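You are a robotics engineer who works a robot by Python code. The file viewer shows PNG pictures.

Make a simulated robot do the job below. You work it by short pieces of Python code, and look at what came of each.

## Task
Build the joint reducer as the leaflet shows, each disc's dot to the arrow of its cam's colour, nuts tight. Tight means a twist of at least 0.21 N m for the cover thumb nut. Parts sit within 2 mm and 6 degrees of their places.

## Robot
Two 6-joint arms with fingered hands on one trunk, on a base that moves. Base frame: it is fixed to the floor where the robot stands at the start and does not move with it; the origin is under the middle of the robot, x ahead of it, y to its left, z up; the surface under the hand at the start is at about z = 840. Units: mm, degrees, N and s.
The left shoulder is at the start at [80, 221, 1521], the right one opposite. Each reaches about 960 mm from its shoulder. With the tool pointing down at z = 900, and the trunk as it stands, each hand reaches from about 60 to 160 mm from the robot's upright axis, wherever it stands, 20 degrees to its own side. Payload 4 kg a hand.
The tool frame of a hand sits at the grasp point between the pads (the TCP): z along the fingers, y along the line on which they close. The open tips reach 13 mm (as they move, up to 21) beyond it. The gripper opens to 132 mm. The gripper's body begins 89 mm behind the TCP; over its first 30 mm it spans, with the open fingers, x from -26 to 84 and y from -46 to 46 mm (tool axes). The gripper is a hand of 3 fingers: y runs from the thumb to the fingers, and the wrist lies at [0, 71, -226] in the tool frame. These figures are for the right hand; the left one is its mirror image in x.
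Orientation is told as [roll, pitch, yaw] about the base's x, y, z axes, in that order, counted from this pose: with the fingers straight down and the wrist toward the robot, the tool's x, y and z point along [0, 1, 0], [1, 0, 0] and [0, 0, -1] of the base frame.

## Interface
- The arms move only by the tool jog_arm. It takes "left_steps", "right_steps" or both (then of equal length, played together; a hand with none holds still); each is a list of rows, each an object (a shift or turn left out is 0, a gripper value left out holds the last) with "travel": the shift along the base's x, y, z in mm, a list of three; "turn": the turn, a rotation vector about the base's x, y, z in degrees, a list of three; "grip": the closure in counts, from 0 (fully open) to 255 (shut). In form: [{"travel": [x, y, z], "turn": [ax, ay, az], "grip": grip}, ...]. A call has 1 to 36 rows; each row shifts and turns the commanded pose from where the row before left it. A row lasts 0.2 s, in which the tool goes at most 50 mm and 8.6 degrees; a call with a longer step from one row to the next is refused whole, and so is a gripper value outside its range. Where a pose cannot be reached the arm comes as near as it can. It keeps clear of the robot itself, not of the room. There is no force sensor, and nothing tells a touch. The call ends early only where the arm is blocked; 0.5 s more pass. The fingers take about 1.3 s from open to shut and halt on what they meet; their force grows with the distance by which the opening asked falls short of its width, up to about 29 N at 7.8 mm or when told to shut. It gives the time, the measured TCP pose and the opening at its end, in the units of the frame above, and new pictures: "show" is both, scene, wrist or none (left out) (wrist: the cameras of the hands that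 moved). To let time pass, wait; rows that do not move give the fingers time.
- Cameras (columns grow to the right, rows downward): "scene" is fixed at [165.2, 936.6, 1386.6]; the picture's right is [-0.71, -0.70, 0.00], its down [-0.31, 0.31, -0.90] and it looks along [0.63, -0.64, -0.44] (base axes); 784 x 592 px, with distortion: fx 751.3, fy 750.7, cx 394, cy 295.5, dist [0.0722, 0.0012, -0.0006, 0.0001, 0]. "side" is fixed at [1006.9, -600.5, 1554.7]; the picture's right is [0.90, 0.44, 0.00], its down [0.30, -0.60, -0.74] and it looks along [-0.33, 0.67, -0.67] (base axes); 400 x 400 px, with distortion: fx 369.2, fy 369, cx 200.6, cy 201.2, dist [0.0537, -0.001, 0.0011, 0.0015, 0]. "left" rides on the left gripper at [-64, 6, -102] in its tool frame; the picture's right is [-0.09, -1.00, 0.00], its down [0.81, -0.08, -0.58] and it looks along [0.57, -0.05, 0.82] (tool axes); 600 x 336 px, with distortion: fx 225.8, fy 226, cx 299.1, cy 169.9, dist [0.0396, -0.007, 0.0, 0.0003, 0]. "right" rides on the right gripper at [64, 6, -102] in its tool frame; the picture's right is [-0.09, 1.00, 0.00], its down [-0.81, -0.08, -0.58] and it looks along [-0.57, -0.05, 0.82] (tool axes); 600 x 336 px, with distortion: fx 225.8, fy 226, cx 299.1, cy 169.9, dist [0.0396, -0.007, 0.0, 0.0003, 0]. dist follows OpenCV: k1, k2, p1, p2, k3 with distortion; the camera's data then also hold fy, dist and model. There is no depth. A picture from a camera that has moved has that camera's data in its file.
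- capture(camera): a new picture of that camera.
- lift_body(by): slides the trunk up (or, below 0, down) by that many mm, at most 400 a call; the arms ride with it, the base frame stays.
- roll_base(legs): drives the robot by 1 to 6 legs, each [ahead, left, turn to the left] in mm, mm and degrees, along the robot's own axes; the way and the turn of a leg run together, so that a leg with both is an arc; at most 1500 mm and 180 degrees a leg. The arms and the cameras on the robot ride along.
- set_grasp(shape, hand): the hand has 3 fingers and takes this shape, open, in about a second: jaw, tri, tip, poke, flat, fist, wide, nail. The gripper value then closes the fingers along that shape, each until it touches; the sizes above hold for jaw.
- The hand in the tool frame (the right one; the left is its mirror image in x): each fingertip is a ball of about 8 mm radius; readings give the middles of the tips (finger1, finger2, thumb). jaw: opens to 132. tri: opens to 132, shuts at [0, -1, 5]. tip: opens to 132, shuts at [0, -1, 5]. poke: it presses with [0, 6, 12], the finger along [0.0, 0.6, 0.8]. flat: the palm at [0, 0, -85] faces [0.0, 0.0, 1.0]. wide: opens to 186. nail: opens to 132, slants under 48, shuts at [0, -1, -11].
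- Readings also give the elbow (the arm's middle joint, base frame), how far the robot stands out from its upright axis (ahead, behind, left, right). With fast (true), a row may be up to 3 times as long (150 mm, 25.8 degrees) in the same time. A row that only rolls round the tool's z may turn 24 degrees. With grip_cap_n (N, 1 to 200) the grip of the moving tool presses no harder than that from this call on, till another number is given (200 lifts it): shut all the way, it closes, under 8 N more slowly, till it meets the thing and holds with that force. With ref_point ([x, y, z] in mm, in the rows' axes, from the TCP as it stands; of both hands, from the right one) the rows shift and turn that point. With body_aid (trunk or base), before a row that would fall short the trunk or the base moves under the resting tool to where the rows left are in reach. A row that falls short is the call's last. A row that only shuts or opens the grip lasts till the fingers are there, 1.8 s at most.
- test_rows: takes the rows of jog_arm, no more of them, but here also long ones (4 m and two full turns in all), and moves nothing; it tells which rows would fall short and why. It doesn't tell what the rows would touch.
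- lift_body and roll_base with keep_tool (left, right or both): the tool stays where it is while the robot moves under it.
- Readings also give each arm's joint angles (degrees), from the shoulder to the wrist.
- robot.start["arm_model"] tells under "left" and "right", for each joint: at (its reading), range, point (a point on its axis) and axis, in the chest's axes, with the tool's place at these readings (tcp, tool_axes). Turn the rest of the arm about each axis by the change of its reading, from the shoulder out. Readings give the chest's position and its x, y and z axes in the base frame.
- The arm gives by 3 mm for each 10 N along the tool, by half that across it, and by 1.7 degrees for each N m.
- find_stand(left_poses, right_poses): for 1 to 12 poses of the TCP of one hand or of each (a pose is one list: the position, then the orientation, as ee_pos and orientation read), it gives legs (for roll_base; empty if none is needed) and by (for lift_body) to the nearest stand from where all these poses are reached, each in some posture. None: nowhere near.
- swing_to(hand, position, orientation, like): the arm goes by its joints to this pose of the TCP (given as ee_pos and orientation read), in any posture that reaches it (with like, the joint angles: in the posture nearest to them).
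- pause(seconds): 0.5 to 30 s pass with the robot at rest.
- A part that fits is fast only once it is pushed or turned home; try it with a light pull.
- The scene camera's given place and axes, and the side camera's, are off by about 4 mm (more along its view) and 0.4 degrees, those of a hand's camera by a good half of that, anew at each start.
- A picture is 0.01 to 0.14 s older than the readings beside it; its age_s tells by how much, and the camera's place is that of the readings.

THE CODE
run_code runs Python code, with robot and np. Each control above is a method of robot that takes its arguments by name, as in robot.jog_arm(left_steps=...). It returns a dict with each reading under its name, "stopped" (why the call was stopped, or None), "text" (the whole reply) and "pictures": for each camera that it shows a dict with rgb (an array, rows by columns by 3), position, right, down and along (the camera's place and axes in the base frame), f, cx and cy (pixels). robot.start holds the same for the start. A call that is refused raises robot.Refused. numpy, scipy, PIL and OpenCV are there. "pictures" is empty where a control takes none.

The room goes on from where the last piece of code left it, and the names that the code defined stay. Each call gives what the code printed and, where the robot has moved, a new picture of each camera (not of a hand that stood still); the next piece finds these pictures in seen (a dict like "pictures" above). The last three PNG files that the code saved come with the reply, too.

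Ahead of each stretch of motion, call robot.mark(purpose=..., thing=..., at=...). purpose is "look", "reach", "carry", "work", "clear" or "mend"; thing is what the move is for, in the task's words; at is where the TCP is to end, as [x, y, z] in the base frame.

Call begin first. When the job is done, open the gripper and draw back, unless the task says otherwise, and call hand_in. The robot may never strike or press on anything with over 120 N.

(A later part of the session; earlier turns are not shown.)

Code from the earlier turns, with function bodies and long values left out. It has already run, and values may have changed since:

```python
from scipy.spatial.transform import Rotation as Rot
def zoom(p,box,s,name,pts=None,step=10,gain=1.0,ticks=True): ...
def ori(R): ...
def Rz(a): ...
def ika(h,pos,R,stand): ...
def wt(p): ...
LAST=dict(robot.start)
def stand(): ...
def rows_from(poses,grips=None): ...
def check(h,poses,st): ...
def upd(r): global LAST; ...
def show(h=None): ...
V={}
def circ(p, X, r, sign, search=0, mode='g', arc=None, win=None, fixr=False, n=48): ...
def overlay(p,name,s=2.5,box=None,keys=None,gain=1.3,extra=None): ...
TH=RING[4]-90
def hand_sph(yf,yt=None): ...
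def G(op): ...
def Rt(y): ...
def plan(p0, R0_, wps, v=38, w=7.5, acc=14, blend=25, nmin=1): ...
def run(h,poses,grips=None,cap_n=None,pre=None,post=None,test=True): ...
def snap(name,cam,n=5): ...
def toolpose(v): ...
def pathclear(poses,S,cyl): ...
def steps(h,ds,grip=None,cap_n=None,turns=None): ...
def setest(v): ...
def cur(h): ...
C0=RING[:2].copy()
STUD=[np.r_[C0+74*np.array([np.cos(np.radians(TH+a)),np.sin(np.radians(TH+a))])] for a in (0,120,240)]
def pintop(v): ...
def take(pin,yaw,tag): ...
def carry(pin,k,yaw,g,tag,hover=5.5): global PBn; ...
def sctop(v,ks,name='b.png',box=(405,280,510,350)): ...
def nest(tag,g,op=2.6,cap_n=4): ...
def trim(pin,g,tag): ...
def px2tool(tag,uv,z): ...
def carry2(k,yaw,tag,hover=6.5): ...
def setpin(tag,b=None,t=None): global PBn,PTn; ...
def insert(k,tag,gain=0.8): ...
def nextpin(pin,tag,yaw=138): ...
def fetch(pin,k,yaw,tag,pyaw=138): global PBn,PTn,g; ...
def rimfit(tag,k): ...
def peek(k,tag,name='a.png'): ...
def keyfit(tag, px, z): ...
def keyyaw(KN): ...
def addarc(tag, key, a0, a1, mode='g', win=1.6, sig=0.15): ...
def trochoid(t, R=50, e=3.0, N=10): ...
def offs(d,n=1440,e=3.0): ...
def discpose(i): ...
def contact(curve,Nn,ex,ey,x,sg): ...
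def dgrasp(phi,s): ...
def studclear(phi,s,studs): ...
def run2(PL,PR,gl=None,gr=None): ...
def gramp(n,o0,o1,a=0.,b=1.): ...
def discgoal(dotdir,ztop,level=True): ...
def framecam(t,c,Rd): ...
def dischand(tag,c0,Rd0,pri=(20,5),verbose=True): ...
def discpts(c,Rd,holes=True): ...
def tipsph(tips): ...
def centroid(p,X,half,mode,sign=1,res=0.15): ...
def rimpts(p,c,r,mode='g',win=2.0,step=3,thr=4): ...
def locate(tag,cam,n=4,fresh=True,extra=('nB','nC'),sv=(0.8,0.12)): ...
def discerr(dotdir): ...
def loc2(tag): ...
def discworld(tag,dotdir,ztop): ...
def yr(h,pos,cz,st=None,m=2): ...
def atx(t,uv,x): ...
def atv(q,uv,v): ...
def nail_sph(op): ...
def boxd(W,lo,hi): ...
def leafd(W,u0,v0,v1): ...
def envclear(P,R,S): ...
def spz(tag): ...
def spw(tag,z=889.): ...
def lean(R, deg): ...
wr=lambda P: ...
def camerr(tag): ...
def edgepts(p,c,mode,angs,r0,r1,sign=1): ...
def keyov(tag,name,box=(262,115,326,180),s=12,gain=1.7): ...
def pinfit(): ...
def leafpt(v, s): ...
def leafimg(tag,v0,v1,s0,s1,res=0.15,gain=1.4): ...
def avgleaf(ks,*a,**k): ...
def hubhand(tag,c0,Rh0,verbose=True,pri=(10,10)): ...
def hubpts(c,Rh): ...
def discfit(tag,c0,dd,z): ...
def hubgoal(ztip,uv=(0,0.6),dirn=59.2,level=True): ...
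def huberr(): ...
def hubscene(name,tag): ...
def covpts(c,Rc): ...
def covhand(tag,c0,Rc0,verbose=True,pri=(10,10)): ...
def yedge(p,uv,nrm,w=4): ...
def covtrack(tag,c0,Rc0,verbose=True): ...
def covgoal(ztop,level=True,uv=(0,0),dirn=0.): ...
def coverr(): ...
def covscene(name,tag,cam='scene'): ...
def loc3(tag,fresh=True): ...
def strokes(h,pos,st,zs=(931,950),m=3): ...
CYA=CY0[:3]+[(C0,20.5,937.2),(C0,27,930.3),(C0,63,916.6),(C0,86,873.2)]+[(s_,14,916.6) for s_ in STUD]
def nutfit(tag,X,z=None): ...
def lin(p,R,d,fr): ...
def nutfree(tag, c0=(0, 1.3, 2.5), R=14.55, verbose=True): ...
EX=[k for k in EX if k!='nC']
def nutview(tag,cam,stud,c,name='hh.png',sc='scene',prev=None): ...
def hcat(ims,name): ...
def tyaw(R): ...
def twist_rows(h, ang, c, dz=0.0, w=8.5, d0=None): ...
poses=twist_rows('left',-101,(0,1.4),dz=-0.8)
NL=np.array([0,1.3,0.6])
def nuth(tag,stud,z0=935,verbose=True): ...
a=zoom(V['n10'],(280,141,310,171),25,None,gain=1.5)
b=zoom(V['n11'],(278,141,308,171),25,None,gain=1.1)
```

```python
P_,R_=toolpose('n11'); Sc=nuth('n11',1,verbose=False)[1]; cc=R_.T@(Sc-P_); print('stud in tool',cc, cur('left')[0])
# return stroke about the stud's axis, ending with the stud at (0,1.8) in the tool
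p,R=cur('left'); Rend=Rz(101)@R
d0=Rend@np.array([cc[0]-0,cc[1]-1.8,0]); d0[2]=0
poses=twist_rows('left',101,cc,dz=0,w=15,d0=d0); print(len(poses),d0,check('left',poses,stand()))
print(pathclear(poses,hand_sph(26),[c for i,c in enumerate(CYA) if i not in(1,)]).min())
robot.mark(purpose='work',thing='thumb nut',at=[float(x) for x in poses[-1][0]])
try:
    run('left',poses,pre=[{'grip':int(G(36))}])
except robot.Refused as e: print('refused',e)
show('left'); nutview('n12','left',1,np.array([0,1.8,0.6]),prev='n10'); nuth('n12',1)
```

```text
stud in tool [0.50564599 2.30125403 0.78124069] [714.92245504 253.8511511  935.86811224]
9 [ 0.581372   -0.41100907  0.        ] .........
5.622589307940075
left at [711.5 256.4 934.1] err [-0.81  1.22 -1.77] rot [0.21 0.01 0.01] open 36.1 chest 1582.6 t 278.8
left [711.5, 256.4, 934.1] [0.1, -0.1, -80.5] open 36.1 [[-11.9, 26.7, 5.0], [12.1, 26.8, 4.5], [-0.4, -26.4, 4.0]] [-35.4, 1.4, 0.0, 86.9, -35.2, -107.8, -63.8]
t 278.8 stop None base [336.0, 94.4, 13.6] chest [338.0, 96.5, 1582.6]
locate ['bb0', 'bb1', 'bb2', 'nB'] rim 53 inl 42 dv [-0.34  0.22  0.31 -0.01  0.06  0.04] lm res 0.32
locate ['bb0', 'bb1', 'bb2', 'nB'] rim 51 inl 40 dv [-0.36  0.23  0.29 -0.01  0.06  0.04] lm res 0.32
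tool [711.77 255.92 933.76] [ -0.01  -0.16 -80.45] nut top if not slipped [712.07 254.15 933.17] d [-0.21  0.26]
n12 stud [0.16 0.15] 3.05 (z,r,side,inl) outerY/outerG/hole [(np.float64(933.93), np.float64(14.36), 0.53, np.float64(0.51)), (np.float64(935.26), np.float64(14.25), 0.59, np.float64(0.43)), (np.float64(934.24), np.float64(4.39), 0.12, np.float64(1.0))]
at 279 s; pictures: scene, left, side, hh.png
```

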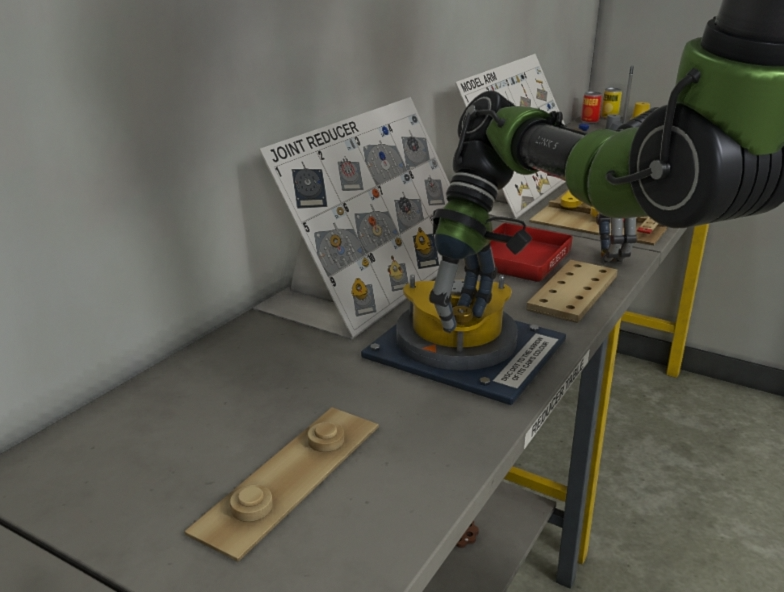

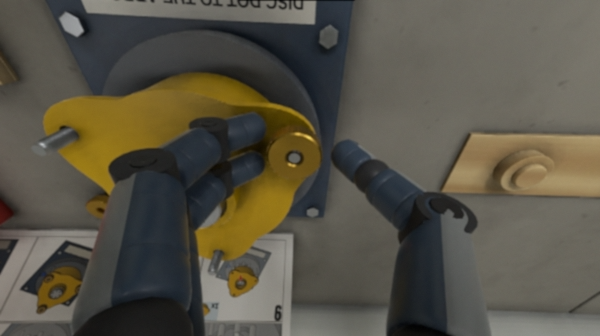

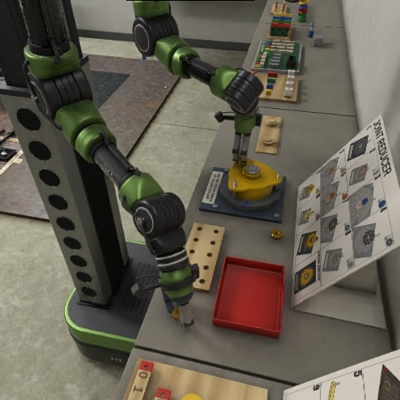

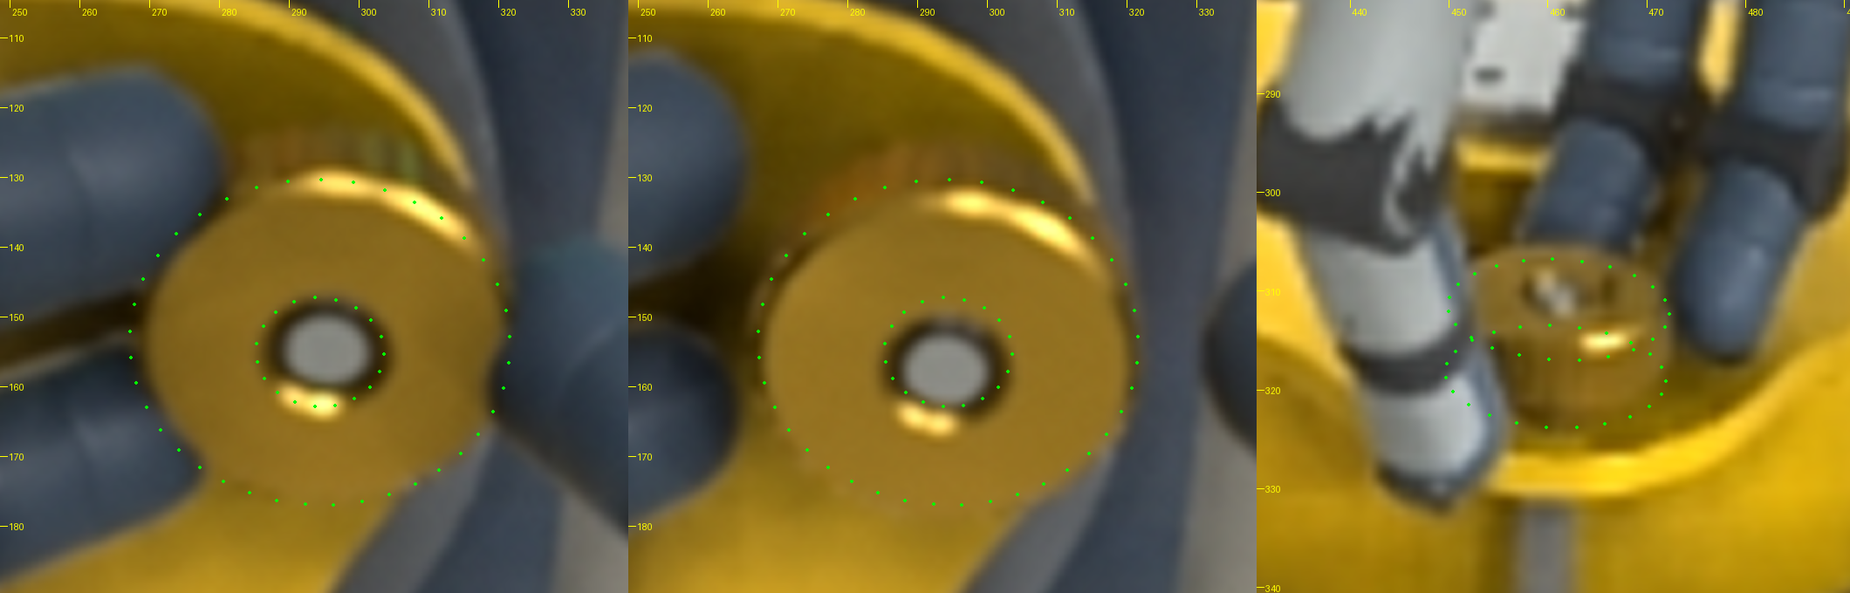

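```python
def cycle_rows(h,c,ang=101,n=1,w=13,wb=15,opn=35,d0=None,back_last=True,dz=0.):
    p,R=cur(h); A=p+R@np.array([c[0],c[1],0])
    def seg(a0,a1,w):
        m=int(np.ceil(abs(a1-a0)/w))+1; sp=np.ones(m); sp[[0,-1]]=0.5; s=np.r_[0,np.cumsum(sp)]/sp.sum(); a=a0+(a1-a0)*s
        return rows_from([(A+Rz(t)@(p-A),Rz(t)@R) for t in a])
    out=[]
    for k in range(n):
        rows=[{'grip':int(G(8))}]+seg(0,-ang,w)
        if k<n-1 or back_last:
            b=seg(-ang,0,wb)
            if d0 is not None and k==n-1:
                for r_ in b: r_['travel']=[float(x) for x in np.array(r_['travel'])+np.asarray(d0)/len(b)]
            rows+=[{'grip':int(G(opn))}]+b
        out.append(rows)
    return out
def play(h,cyc,cap_n=None):
    for rows in cyc:
        upd(robot.jog_arm(**{h+'_steps':rows},**({} if cap_n is None else {'grip_cap_n':cap_n})))
        print('t',LAST['time_s'],LAST[h+'_ee_pos'],LAST[h+'_orientation'],LAST[h+'_opening'],LAST['stopped'] or '')
        if LAST['stopped']: print(LAST['text']); break
def studtool(tag,i):
    P_,R_=toolpose(tag); Sc=nuth(tag,i,verbose=False)[1]; return R_.T@(Sc-P_)
cc=studtool('n12',1); print(cc)
robot.mark(purpose='work',thing='thumb nut',at=[float(x) for x in cur('left')[0]])
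play('left',cycle_rows('left',cc),cap_n=12)
nutview('n13','left',1,np.array([0,1.8,0.6]),prev='n12'); nuth('n13',1); print(studtool('n13',1))
```

```text
[ 0.34959527  1.97742005 -1.33309101]
t 284.6 [712.5, 256.1, 931.7] [0.0, 0.0, -80.6] 36.0 
locate ['bb0', 'bb1', 'bb2', 'nB'] rim 56 inl 44 dv [-0.4  -0.45  0.12 -0.05  0.03  0.01] lm res 0.31
locate ['bb0', 'bb1', 'bb2', 'nB'] rim 56 inl 46 dv [-0.43 -0.43  0.12 -0.05  0.03  0.01] lm res 0.3
tool [711.16 256.05 933.04] [  0.01   0.06 -80.74] nut top if not slipped [711.45 254.27 932.43] d [-0.83  0.38]
n13 stud [0.03 0.23] 3.07 (z,r,side,inl) outerY/outerG/hole [(np.float64(933.84), np.float64(14.73), -0.03, np.float64(0.52)), (np.float64(934.27), np.float64(14.55), 0.59, np.float64(0.52)), (np.float64(933.84), np.float64(4.5), 0.1, np.float64(0.98))]
[ 0.82222283  2.0886297  -2.06594916]
at 285 s; pictures: scene, side, hh.png
```

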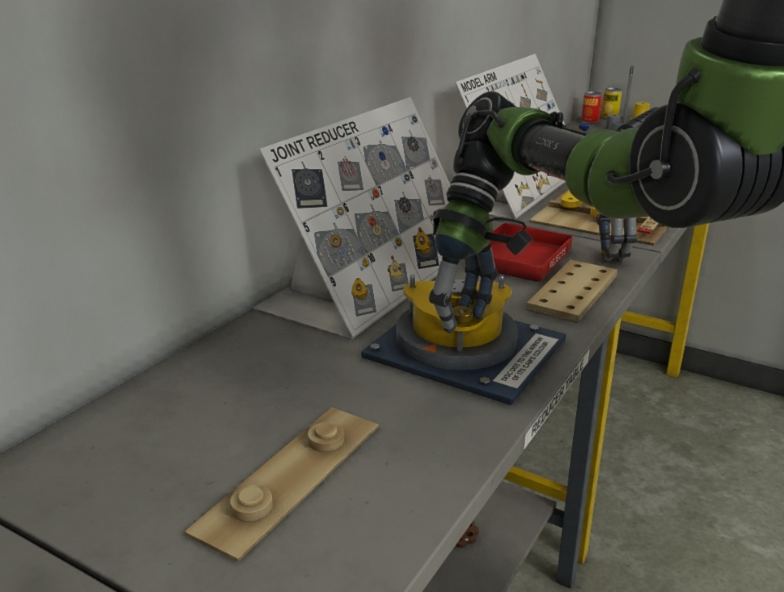

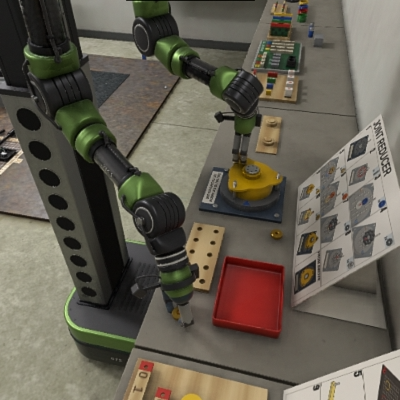

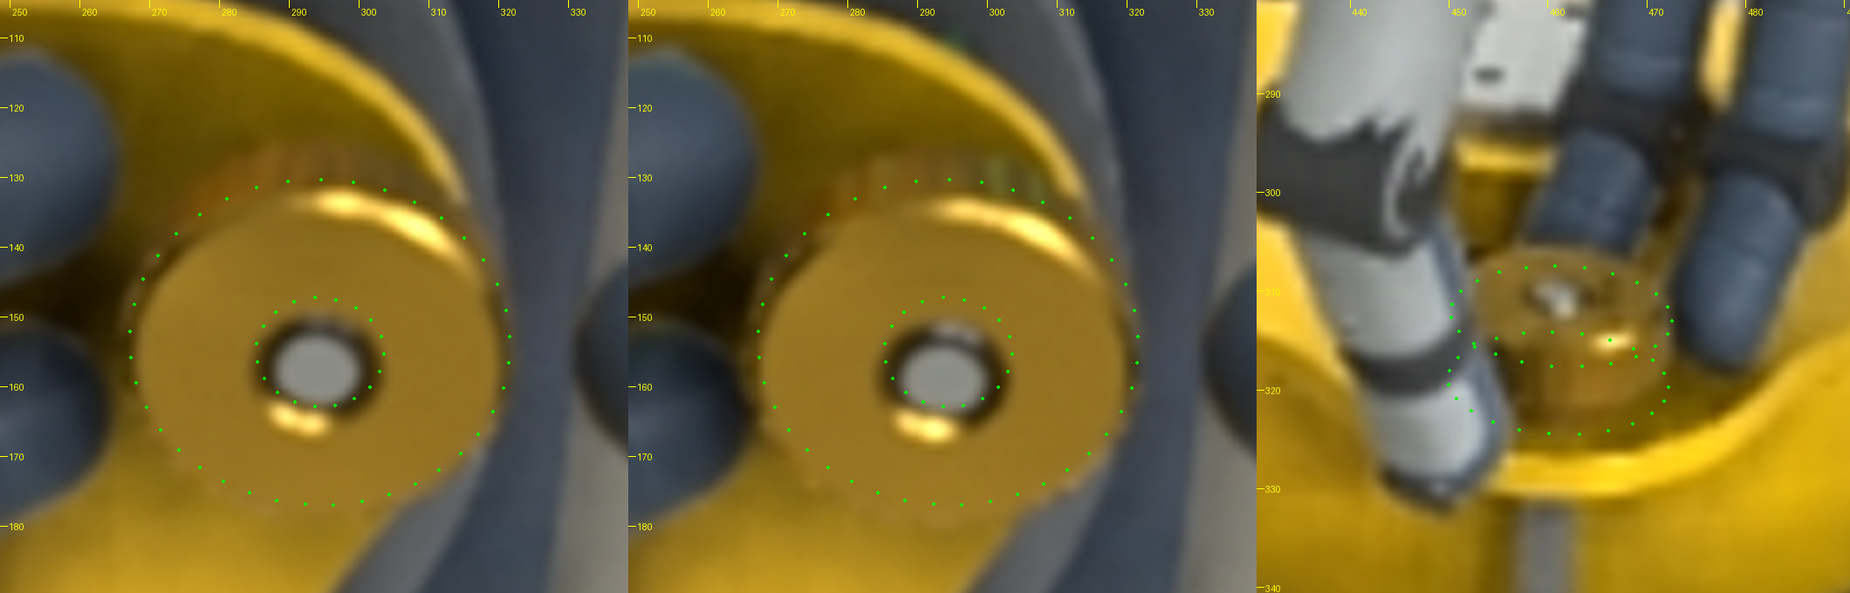

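```python
st0=stand(); print(st0)
def best(h,i,st,zs=(933,)):
    s=strokes(h,STUD[i],st,zs=zs); return max(s,key=lambda a:a[1]-a[0]) if s else (0,0)
for cz in(1583,):
  for h,i in(('left',1),('left',0),('right',2),('right',0)):
    print(h,i)
    for du in(0,-40,-80,-120,-160):
        row=[]
        for dv in(-200,-100,0,100,200):
            st=st0.copy(); st[:2]+=(Rz(TH)@[du,dv,0])[:2]; st[3]=cz
            a,b=best(h,i,st); row.append(f'{a:4d}..{b:4d}({b-a:3d})')
        print(du,' '.join(row))
```

```text
[ 336.    94.4   13.6 1582.6]
left 1
0 -165.. -54(111)   54.. 162(108)   36.. 147(111)   18.. 135(117)  -15.. 123(138)
-40 -165.. -54(111)   51.. 165(114)   36.. 150(114)   15.. 138(123)  -27.. 126(153)
-80 -165.. -48(117)   48.. 165(117)   30.. 150(120)    3.. 138(135)   21.. 132(111)
-120 -165.. -42(123)   42.. 165(123)   21.. 153(132)   -3.. 141(144)  150.. 234( 84)
-160   30.. 177(147)   18.. 165(147)    0.. 153(153)   42.. 144(102)   78.. 135( 57)
left 0
0   48.. 168(120)   33.. 156(123)  162.. 309(147)   27.. 135(108)   72.. 129( 57)
-40   33.. 168(135)    6.. 159(153)   21.. 147(126)   57.. 138( 81)  105.. 132( 27)
-80   33.. 171(138)   39.. 159(120)   57.. 150( 93)   87.. 141( 54)    0..   0(  0)
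-120   75.. 171( 96)   75.. 159( 84)  165.. 228( 63)  126.. 144( 18)    0..   0(  0)
-160  108.. 171( 63)  108.. 162( 54)  129.. 153( 24)    0..   0(  0)    0..   0(  0)
right 2
0 -123..  18(141) -132.. -15(117) -144.. -33(111) -162.. -51(111)  180.. 291(111)
-40 -126..  18(144) -135.. -12(123) -147.. -33(114) -162.. -51(111)   54.. 165(111)
-80 -129.. -24(105) -138..   0(138) -150.. -30(120)   63.. 180(117)   51.. 165(114)
-120 -132.. -51( 81) -141..   0(141) -153.. -18(135) -165.. -42(123)  183.. 306(123)
-160  153.. 210( 57)   99.. 201(102) -153..  -3(150) -165.. -18(147)   24.. 168(144)
right 0
0 -129.. -75( 54)  102.. 210(108) -144..   6(150) -156.. -30(126) -168.. -48(120)
-40 -168..-144( 24) -138.. -60( 78) -147.. -21(126) -156..  -3(153) -168.. -33(135)
-80    0..   0(  0) -141.. -90( 51)  105.. 195( 90) -159.. -39(120) -168.. -30(138)
-120    0..   0(  0) -144..-129( 15) -150.. -90( 60) -159.. -75( 84) -168.. -75( 93)
-160    0..   0(  0)    0..   0(  0) -153..-129( 24) -162..-108( 54)  111.. 174( 63)
at 285 s; pictures: none, as the robot has not moved
```

```python
import io,contextlib
def qloc(tag,h):
    with contextlib.redirect_stdout(io.StringIO()):
        snap(tag,h,6)
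        for i in range(2): locate(tag,h,fresh=False,extra=EX)
def seg_rows(p,R,A,a0,a1,w,d=None):
    m=int(np.ceil(abs(a1-a0)/w))+1; sp=np.ones(m); sp[[0,-1]]=0.5; s=np.r_[0,np.cumsum(sp)]/sp.sum(); d=np.zeros(3) if d is None else np.asarray(d,float)
    return rows_from([(A+Rz(a0+(a1-a0)*t)@(p-A)+d*t,Rz(a0+(a1-a0)*t)@R) for t in s])
def stroke(h,i,tag,ylo,yhi,ztcp,cap_n=12,w=17,wb=20,opn=34,back=True,gain=0.7):
    # tag: located view at the present pose
    P_,R_=toolpose(tag); cc=studtool(tag,i); p,R=cur(h); y0=tyaw(R); y0+=360*round((yhi-y0)/360)
    A=p+R@np.array([cc[0],cc[1],0])
    rows=[{'grip':int(G(8))}]+seg_rows(p,R,A,0,ylo-y0,w)
    if back:
        d=Rz(yhi-y0)@R@np.array([cc[0],cc[1]-1.9,0]); d[2]=ztcp-P_[2]; d=np.where(np.abs(d)>0.4,d*gain,0)
        rows+=[{'grip':int(G(opn))}]+seg_rows(p,R,A,ylo-y0,yhi-y0,wb,d)
    t=robot.test_rows(**{h+'_steps':rows})['text']
    if not t.startswith('every row'): print(t); raise RuntimeError('reach')
    upd(robot.jog_arm(**{h+'_steps':rows},grip_cap_n=cap_n))
    if LAST['stopped']: print(LAST['text']); raise RuntimeError('stopped')
def report(h,i,tag,z0):
    qloc(tag,h); P_,R_=toolpose(tag); res,Sc=nuth(tag,i,z0=z0,verbose=False)
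    print(tag,'t',LAST['time_s'],'tcp z',P_[2].round(2),'yaw',round(tyaw(R_),1),'stud in tool',(R_.T@(Sc-P_)).round(2),'nut z',[float(r[0]) for r in res],'r',[float(r[1]) for r in res],'open',LAST[h+'_opening'])
    return res
for y in(157,159,272,274): print(y,ika('left',np.r_[STUD[1],933.2],Rt(y),stand())[0].round(1))
robot.mark(purpose='work',thing='thumb nut',at=[712.0,255.8,933.3])
tag='n13'; z0=933.8
for k in range(4):
    stroke('left',1,tag,159,272,933.4); tag=f'L{k}'; z0-=0.39; report('left',1,tag,z0)
hcat([zoom(V[t],(255,112,335,190),6,None,gain=1.5) for t in('L0','L1','L2','L3')],'hh.png'); show('left')
```

```text
157 [ -26.1  -13.9  101.7   -2.5  -47.9 -176.1]
159 [ -26.6  -13.9  101.7   -4.7  -48.  -172.7]
272 [ -34.7    2.6   85.1  -33.5 -110.6  -59.1]
274 [ -34.5    2.9   84.8  -32.8 -111.6  -57.5]
L0 t 289.5 tcp z 934.71 yaw 272.1 stud in tool [-0.31  1.59 -0.38] nut z [933.48, 934.81, 933.4] r [14.73, 14.09, 4.57] open 33.5
L1 t 294.8 tcp z 933.19 yaw 272.1 stud in tool [ 0.84  2.14 -1.92] nut z [932.78, 934.41, 933.12] r [14.66, 13.94, 4.67] open 35.5
time_s: 299.8
left_ee_pos: [683.7, 251.4, 930.0]
left_orientation: [-4.3, -0.4, -89.0]
left_opening: 38.3
left_shape: jaw
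left_fingertips: [[-11.2, 26.0, 4.8], [12.3, 28.9, 5.5], [0.0, -27.0, 4.2]]
left_joint angles: [-36.6, -1.1, 0.0, 88.8, -35.5, -106.2, -72.1]
left_elbow: [387.9, 314.5, 1208.6]
right_ee_pos: [771.1, -243.1, 855.9]
right_orientation: [-0.2, 0.2, 141.3]
right_opening: 23.2
right_shape: jaw
right_fingertips: [[12.0, 18.3, 5.1], [-11.7, 19.4, 5.3], [-0.2, -19.5, 2.7]]
right_joint angles: [34.8, -13.4, 0.0, 88.1, -18.7, -37.3, -151.4]
right_elbow: [417.6, -82.4, 1206.8]
left joints allow a turn about the tool's z of: [100.0, -10.0]
trunk travel left (down, up): [-835.0, 5.0]
robot x, y, heading: [335.6, 94.0, 13.5]
stands out: [436.0, 290.0, 318.0, 490.0]
chest position: [333.8, 93.9, 1582.6]
chest axes: [[0.9719, 0.2353, 0.0011], [-0.2353, 0.9719, 0.002], [-0.0006, -0.0022, 1.0]]
stopped in row 17 (left hand): the arm was blocked; the commanded pose is now the measured one
Traceback (most recent call last):
  File "code193", line 29, in <module>
    stroke('left',1,tag,159,272,933.4); tag=f'L{k}'; z0-=0.39; report('left',1,tag,z0)
    ~~~~~~^^^^^^^^^^^^^^^^^^^^^^^^^^^^
  File "code193", line 20, in stroke
    if LAST['stopped']: print(LAST['text']); raise RuntimeError('stopped')
                                             ^^^^^^^^^^^^^^^^^^^^^^^^^^^^^
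RuntimeError: stopped
at 300 s; pictures: scene, left, side
```

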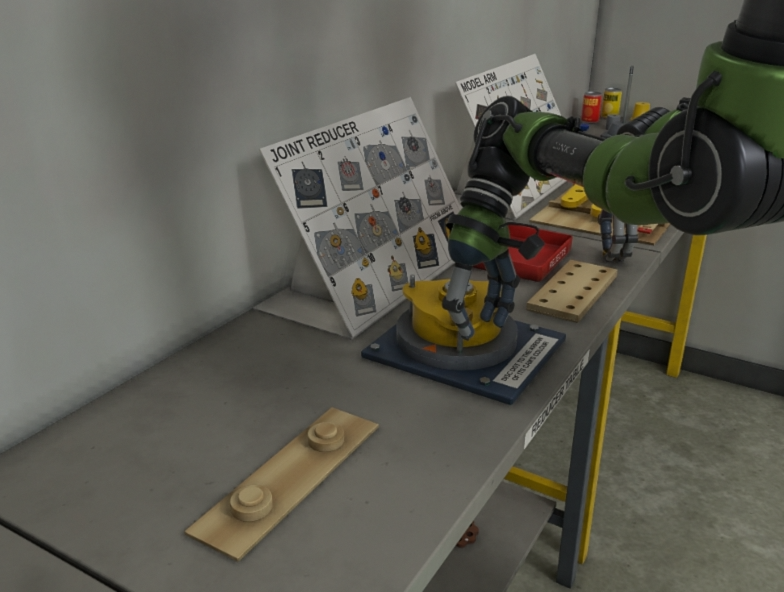

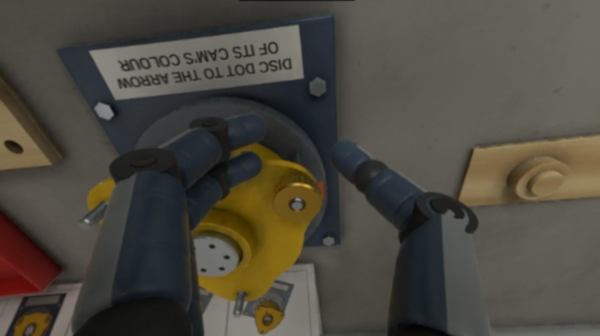

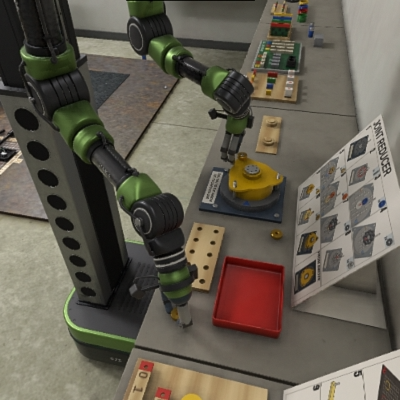

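```python
qloc('m1','left'); P_,R_=toolpose('m1'); print(P_,ori(R_))
for t in LAST['left_fingertips']:
    w=P_+R_@np.array(t); print(w.round(1),'table',wt(w).round(1),'R',np.linalg.norm(w[:2]-C0).round(1),'to stud',np.linalg.norm(w[:2]-STUD[1]).round(1))
print(nuth('m1',1,z0=932.7))
snap('m1s','scene',10); snap('m1d','side',10)
overlay(V['m1'],'ov.png',4,box=(130,60,430,330),keys=EX,gain=1.6,extra=[('s',np.r_[STUD[1],935.1],3),('s',np.r_[STUD[0],935.1],3),('s',np.r_[STUD[2],935.1],3)])
hcat([zoom(V['m1s'],(400,255,540,370),7,None,gain=1.9),zoom(V['m1d'],(205,130,295,210),10,None,gain=1.5)],'sc.png')
```

```text
[683.04782459 251.40125087 930.08540967] [ -4.19758708  -0.44045174 -88.85508371]
[672.  225.1 926.3] table [-82.8  45.4 926.3] R 94.5 to stud 49.4
[695.5 222.7 923.9] table [-60.6  37.6 923.9] R 71.3 to stud 35.4
[682.2 278.4 925.7] table [-60.6  94.9 925.7] R 112.6 to stud 38.8
m1 stud [0.45 0.28] 3.05 (z,r,side,inl) outerY/outerG/hole [(np.float64(933.16), np.float64(13.73), 0.85, np.float64(0.42)), (np.float64(932.61), np.float64(14.36), 0.65, np.float64(0.49)), (np.float64(933.3), np.float64(4.7), 0.03, np.float64(1.0))]
([(np.float64(933.16), np.float64(13.73), 0.85, np.float64(0.42)), (np.float64(932.61), np.float64(14.36), 0.65, np.float64(0.49)), (np.float64(933.3), np.float64(4.7), 0.03, np.float64(1.0))], array([712.73368818, 254.17111197, 935.1       ]))
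at 300 s; pictures: ov.png, sc.png
```

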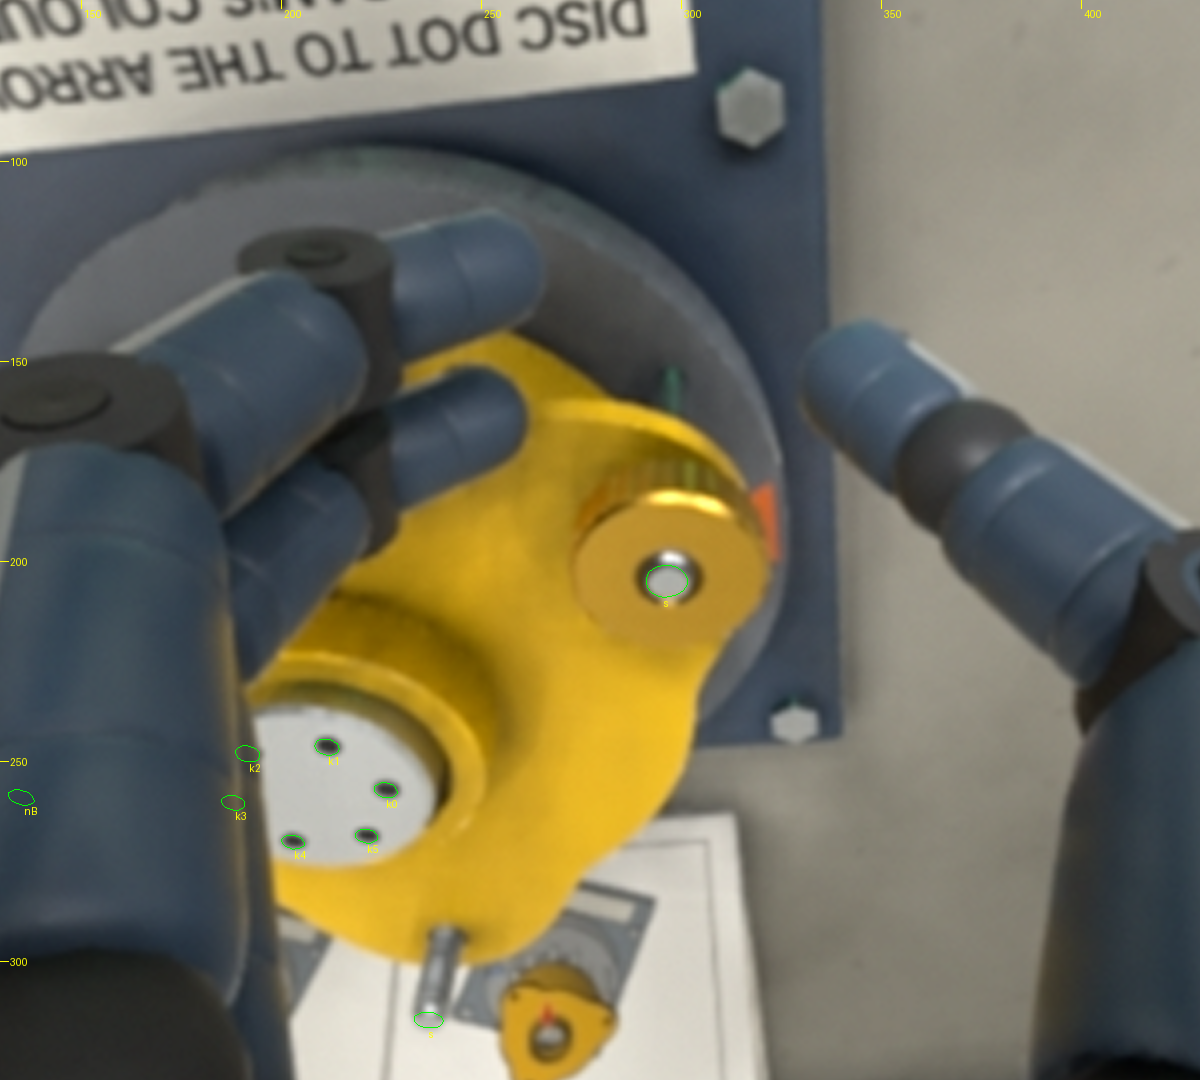

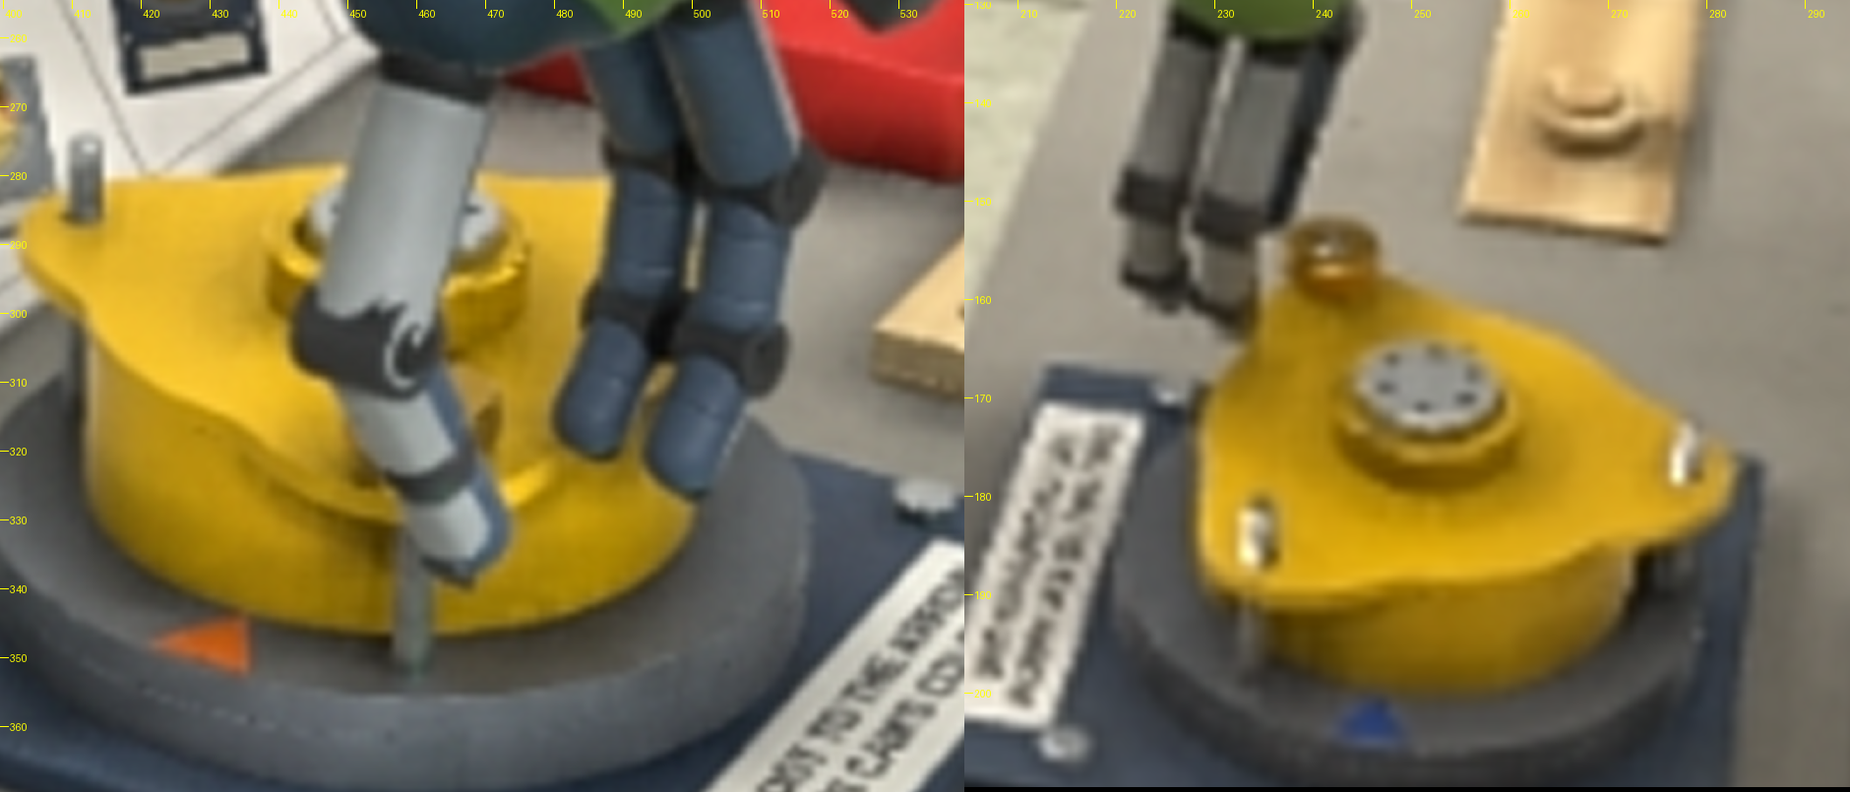

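```python
p,R=cur('left'); R1=Rt(268); tgt=np.r_[STUD[1]+[0.2,0.2],934.6]-R1@np.array([0,1.9,0])
Rm=Rot.from_rotvec(Rot.from_matrix(R1@R.T).as_rotvec()*0.35).as_matrix()@R
poses=plan(p,R,[(p+[0,0,9],Rm),(np.r_[tgt[:2],939],R1),(tgt,R1)],v=9,w=4,acc=5,blend=5)
S=tipsph(LAST['left_fingertips']); cy=[c for i,c in enumerate(CYA) if i not in(1,)]+[(STUD[1],14.55,934)]
print(len(poses),pathclear(poses,S,cy).round(1))
robot.mark(purpose='mend',thing='thumb nut',at=[float(x) for x in tgt])
run('left',poses); show()
report('left',1,'L2',932.7)
snap('r7','right',6)
hcat([zoom(V['L1'],(235,105,355,195),6,None,gain=1.5),zoom(V['L2'],(235,105,355,195),6,None,gain=1.5),zoom(V['r7'],(260,105,350,195),6,None,gain=1.5)],'hh.png')
```

```text
7 [4.4 5.1 5.4 6.  6.8 7.6 8.4 9.6 8.6 7.8 6.4 5.9 5.5 5.4 5.  5.3 5.7 6.2 5.6 4.8 4.7 4.7 4.6 4.6]
STOPPED stopped in row 6 (left hand): the arm was blocked; the commanded pose is now the measured one time_s: 301.5
left_ee_pos: [693.7, 256.9, 931.6]
left_orientation: [-2.9, 0.8, -80.3]
left_opening: 38.9
left_shape: jaw
left_fingertips: [[-11.2, 26.0, 4.8], [12.0, 25.9, 4.0], [0.0, -27.0, 4.2]]
left_joint angles: [-35.9, 0.0, 0.0, 88.1, -34.8, -110.5, -65.0]
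left_elbow: [393.0, 314.4, 1207.2]
right_ee_pos: [773.3, -240.0, 855.3]
right_orientation: [0.0, 0.0, 141.5]
right_opening: 23.2
right_shape: jaw
right_fingertips: [[12.0, 18.3, 5.1], [-11.7, 19.4, 5.3], [-0.2, -19.5, 2.7]]
right_joint angles: [35.2, -13.9, 0.0, 88.7, -18.1, -37.2, -152.2]
right_elbow: [412.2, -76.8, 1207.6]
left joints allow a turn about the tool's z of: [100.0, -10.0]
trunk travel left (down, up): [-835.0, 5.0]
robot x, y, heading: [335.6, 94.3, 13.6]
stands out: [445.0, 290.0, 318.0, 489.0]
chest position: [342.4, 96.0, 1581.7]
chest axes: [[0.9717, 0.2361, -0.0045], [-0.2361, 0.9717, 0.0016], [0.0047, -0.0005, 1.0]]
stopped in row 6 (left hand): the arm was blocked; the commanded pose is now the measured one
left at [693.7 256.9 931.6] err [-18.41   0.95  -3.  ] rot [ 0.26  3.   -1.68] open 38.9 chest 1581.7 t 301.5
left [693.7, 256.9, 931.6] [-2.9, 0.8, -80.3] open 38.9 [[-11.2, 26.0, 4.8], [12.0, 25.9, 4.0], [0.0, -27.0, 4.2]] [-35.9, 0.0, 0.0, 88.1, -34.8, -110.5, -65.0]
right [773.3, -240.0, 855.3] [0.0, 0.0, 141.5] open 23.2 [[12.0, 18.3, 5.1], [-11.7, 19.4, 5.3], [-0.2, -19.5, 2.7]] [35.2, -13.9, 0.0, 88.7, -18.1, -37.2, -152.2]
t 301.5 stop stopped in row 6 (left hand): the arm was blocked; the commanded pose is now the measured one base [335.6, 94.3, 13.6] chest [342.4, 96.0, 1581.7]
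L2 t 301.5 tcp z 930.91 yaw 266.3 stud in tool [20.75  7.29 -5.38] nut z [932.39, 933.47, 933.42] r [14.08, 14.34, 4.65] open 38.9
at 302 s; pictures: scene, left, side, hh.png
```

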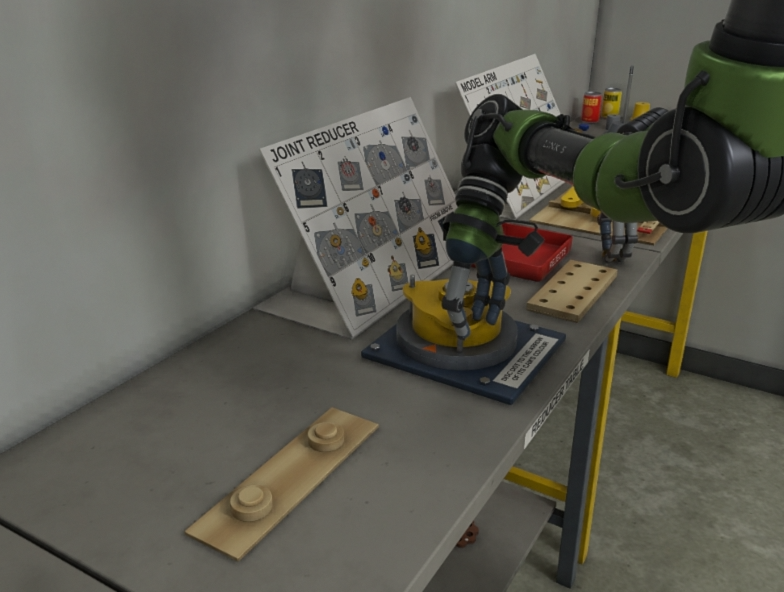

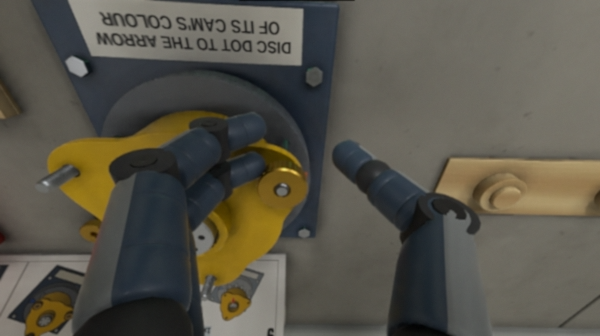

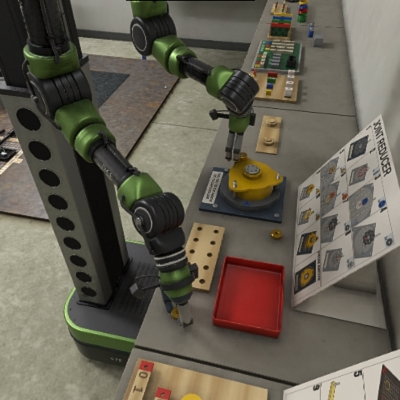

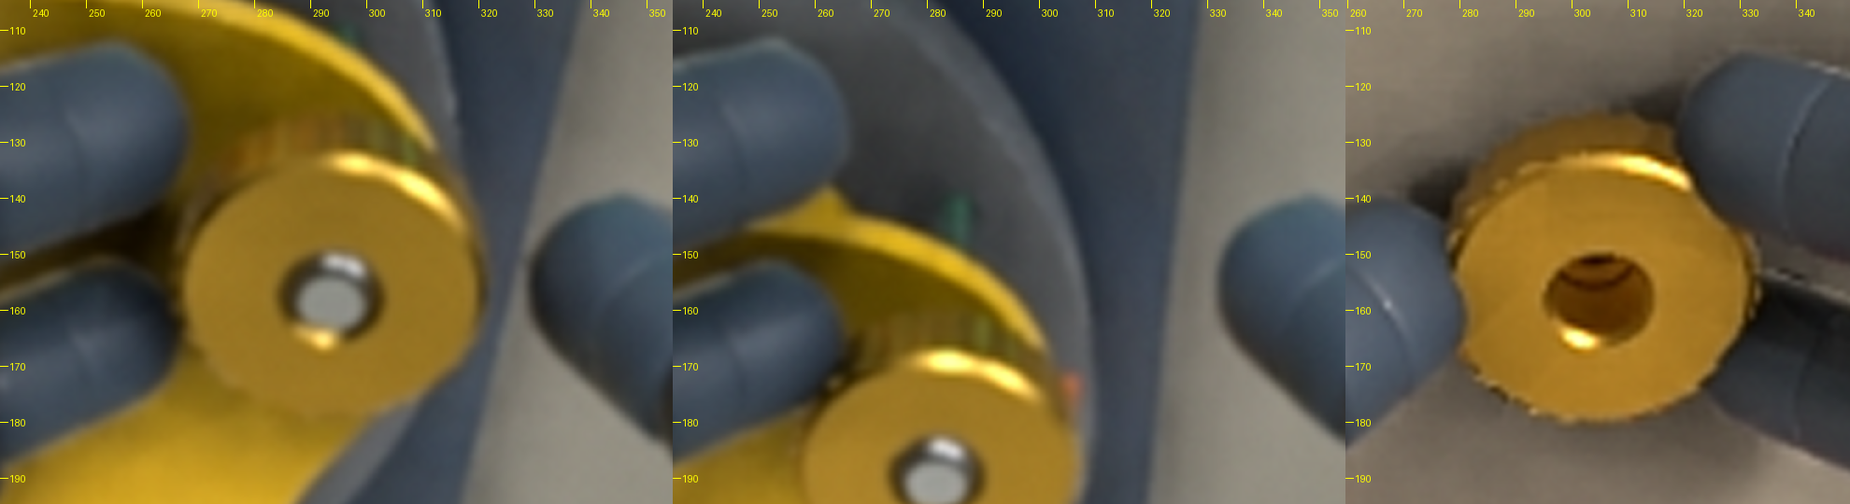

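```python
upd(robot.pause(seconds=0.5)); print(LAST['text'])
qloc('m2','left'); P_,R_=toolpose('m2'); print(P_,ori(R_))
for t in LAST['left_fingertips']:
    w=P_+R_@np.array(t); print(w.round(1),'table',wt(w).round(1),'R',np.linalg.norm(w[:2]-C0).round(1),'to stud',np.linalg.norm(w[:2]-STUD[1]).round(1))
snap('m2s','scene',10); snap('m2d','side',10)
zoom(V['m2'],(100,40,480,330),4,'ov.png',gain=1.7,step=50)
hcat([zoom(V['m2s'],(400,255,540,370),7,None,gain=1.9),zoom(V['m2d'],(205,130,295,210),10,None,gain=1.5)],'sc.png')
hcat([zoom(V['m2s'],(380,0,784,380),2.3,None,gain=1.9,step=50),zoom(V['m2d'],(0,0,300,260),3.2,None,gain=1.5,step=50)],'sd.png')
```

```text
time_s: 302.1
left_ee_pos: [685.0, 258.4, 933.1]
left_orientation: [-3.2, 0.8, -80.3]
left_opening: 37.0
left_shape: jaw
left_fingertips: [[-11.2, 26.0, 4.8], [12.6, 23.1, 4.0], [0.0, -27.0, 4.2]]
left_joint angles: [-35.8, -0.1, 0.0, 88.1, -34.7, -110.7, -65.2]
left_elbow: [393.9, 313.5, 1207.6]
right_ee_pos: [768.4, -241.1, 855.4]
right_orientation: [-0.1, 0.1, 141.5]
right_opening: 23.2
right_shape: jaw
right_fingertips: [[12.0, 18.3, 5.1], [-11.7, 19.4, 5.3], [-0.2, -19.5, 2.7]]
right_joint angles: [35.1, -13.8, 0.0, 88.4, -18.3, -37.1, -151.9]
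right_elbow: [411.4, -79.9, 1209.0]
trunk travel left (down, up): [-835.0, 5.0]
robot x, y, heading: [333.0, 99.6, 13.8]
stands out: [441.0, 290.0, 319.0, 489.0]
chest position: [335.4, 96.0, 1582.6]
chest axes: [[0.9716, 0.2367, -0.0012], [-0.2367, 0.9716, 0.0011], [0.0014, -0.0008, 1.0]]
[684.44589521 258.18194853 932.6045854 ] [ -3.29103574   0.66912226 -80.20839599]
[677.6 230.7 928.2] table [-76.2  49.5 928.2] R 90.8 to stud 41.8
[700.5 237.6 927.6] table [-52.2  50.9 927.6] R 72.9 to stud 20.1
[679.6 284.8 928.7] table [-61.6 101.7 928.7] R 118.9 to stud 45.0
at 302 s; pictures: scene, side, ov.png, sc.png, sd.png
```

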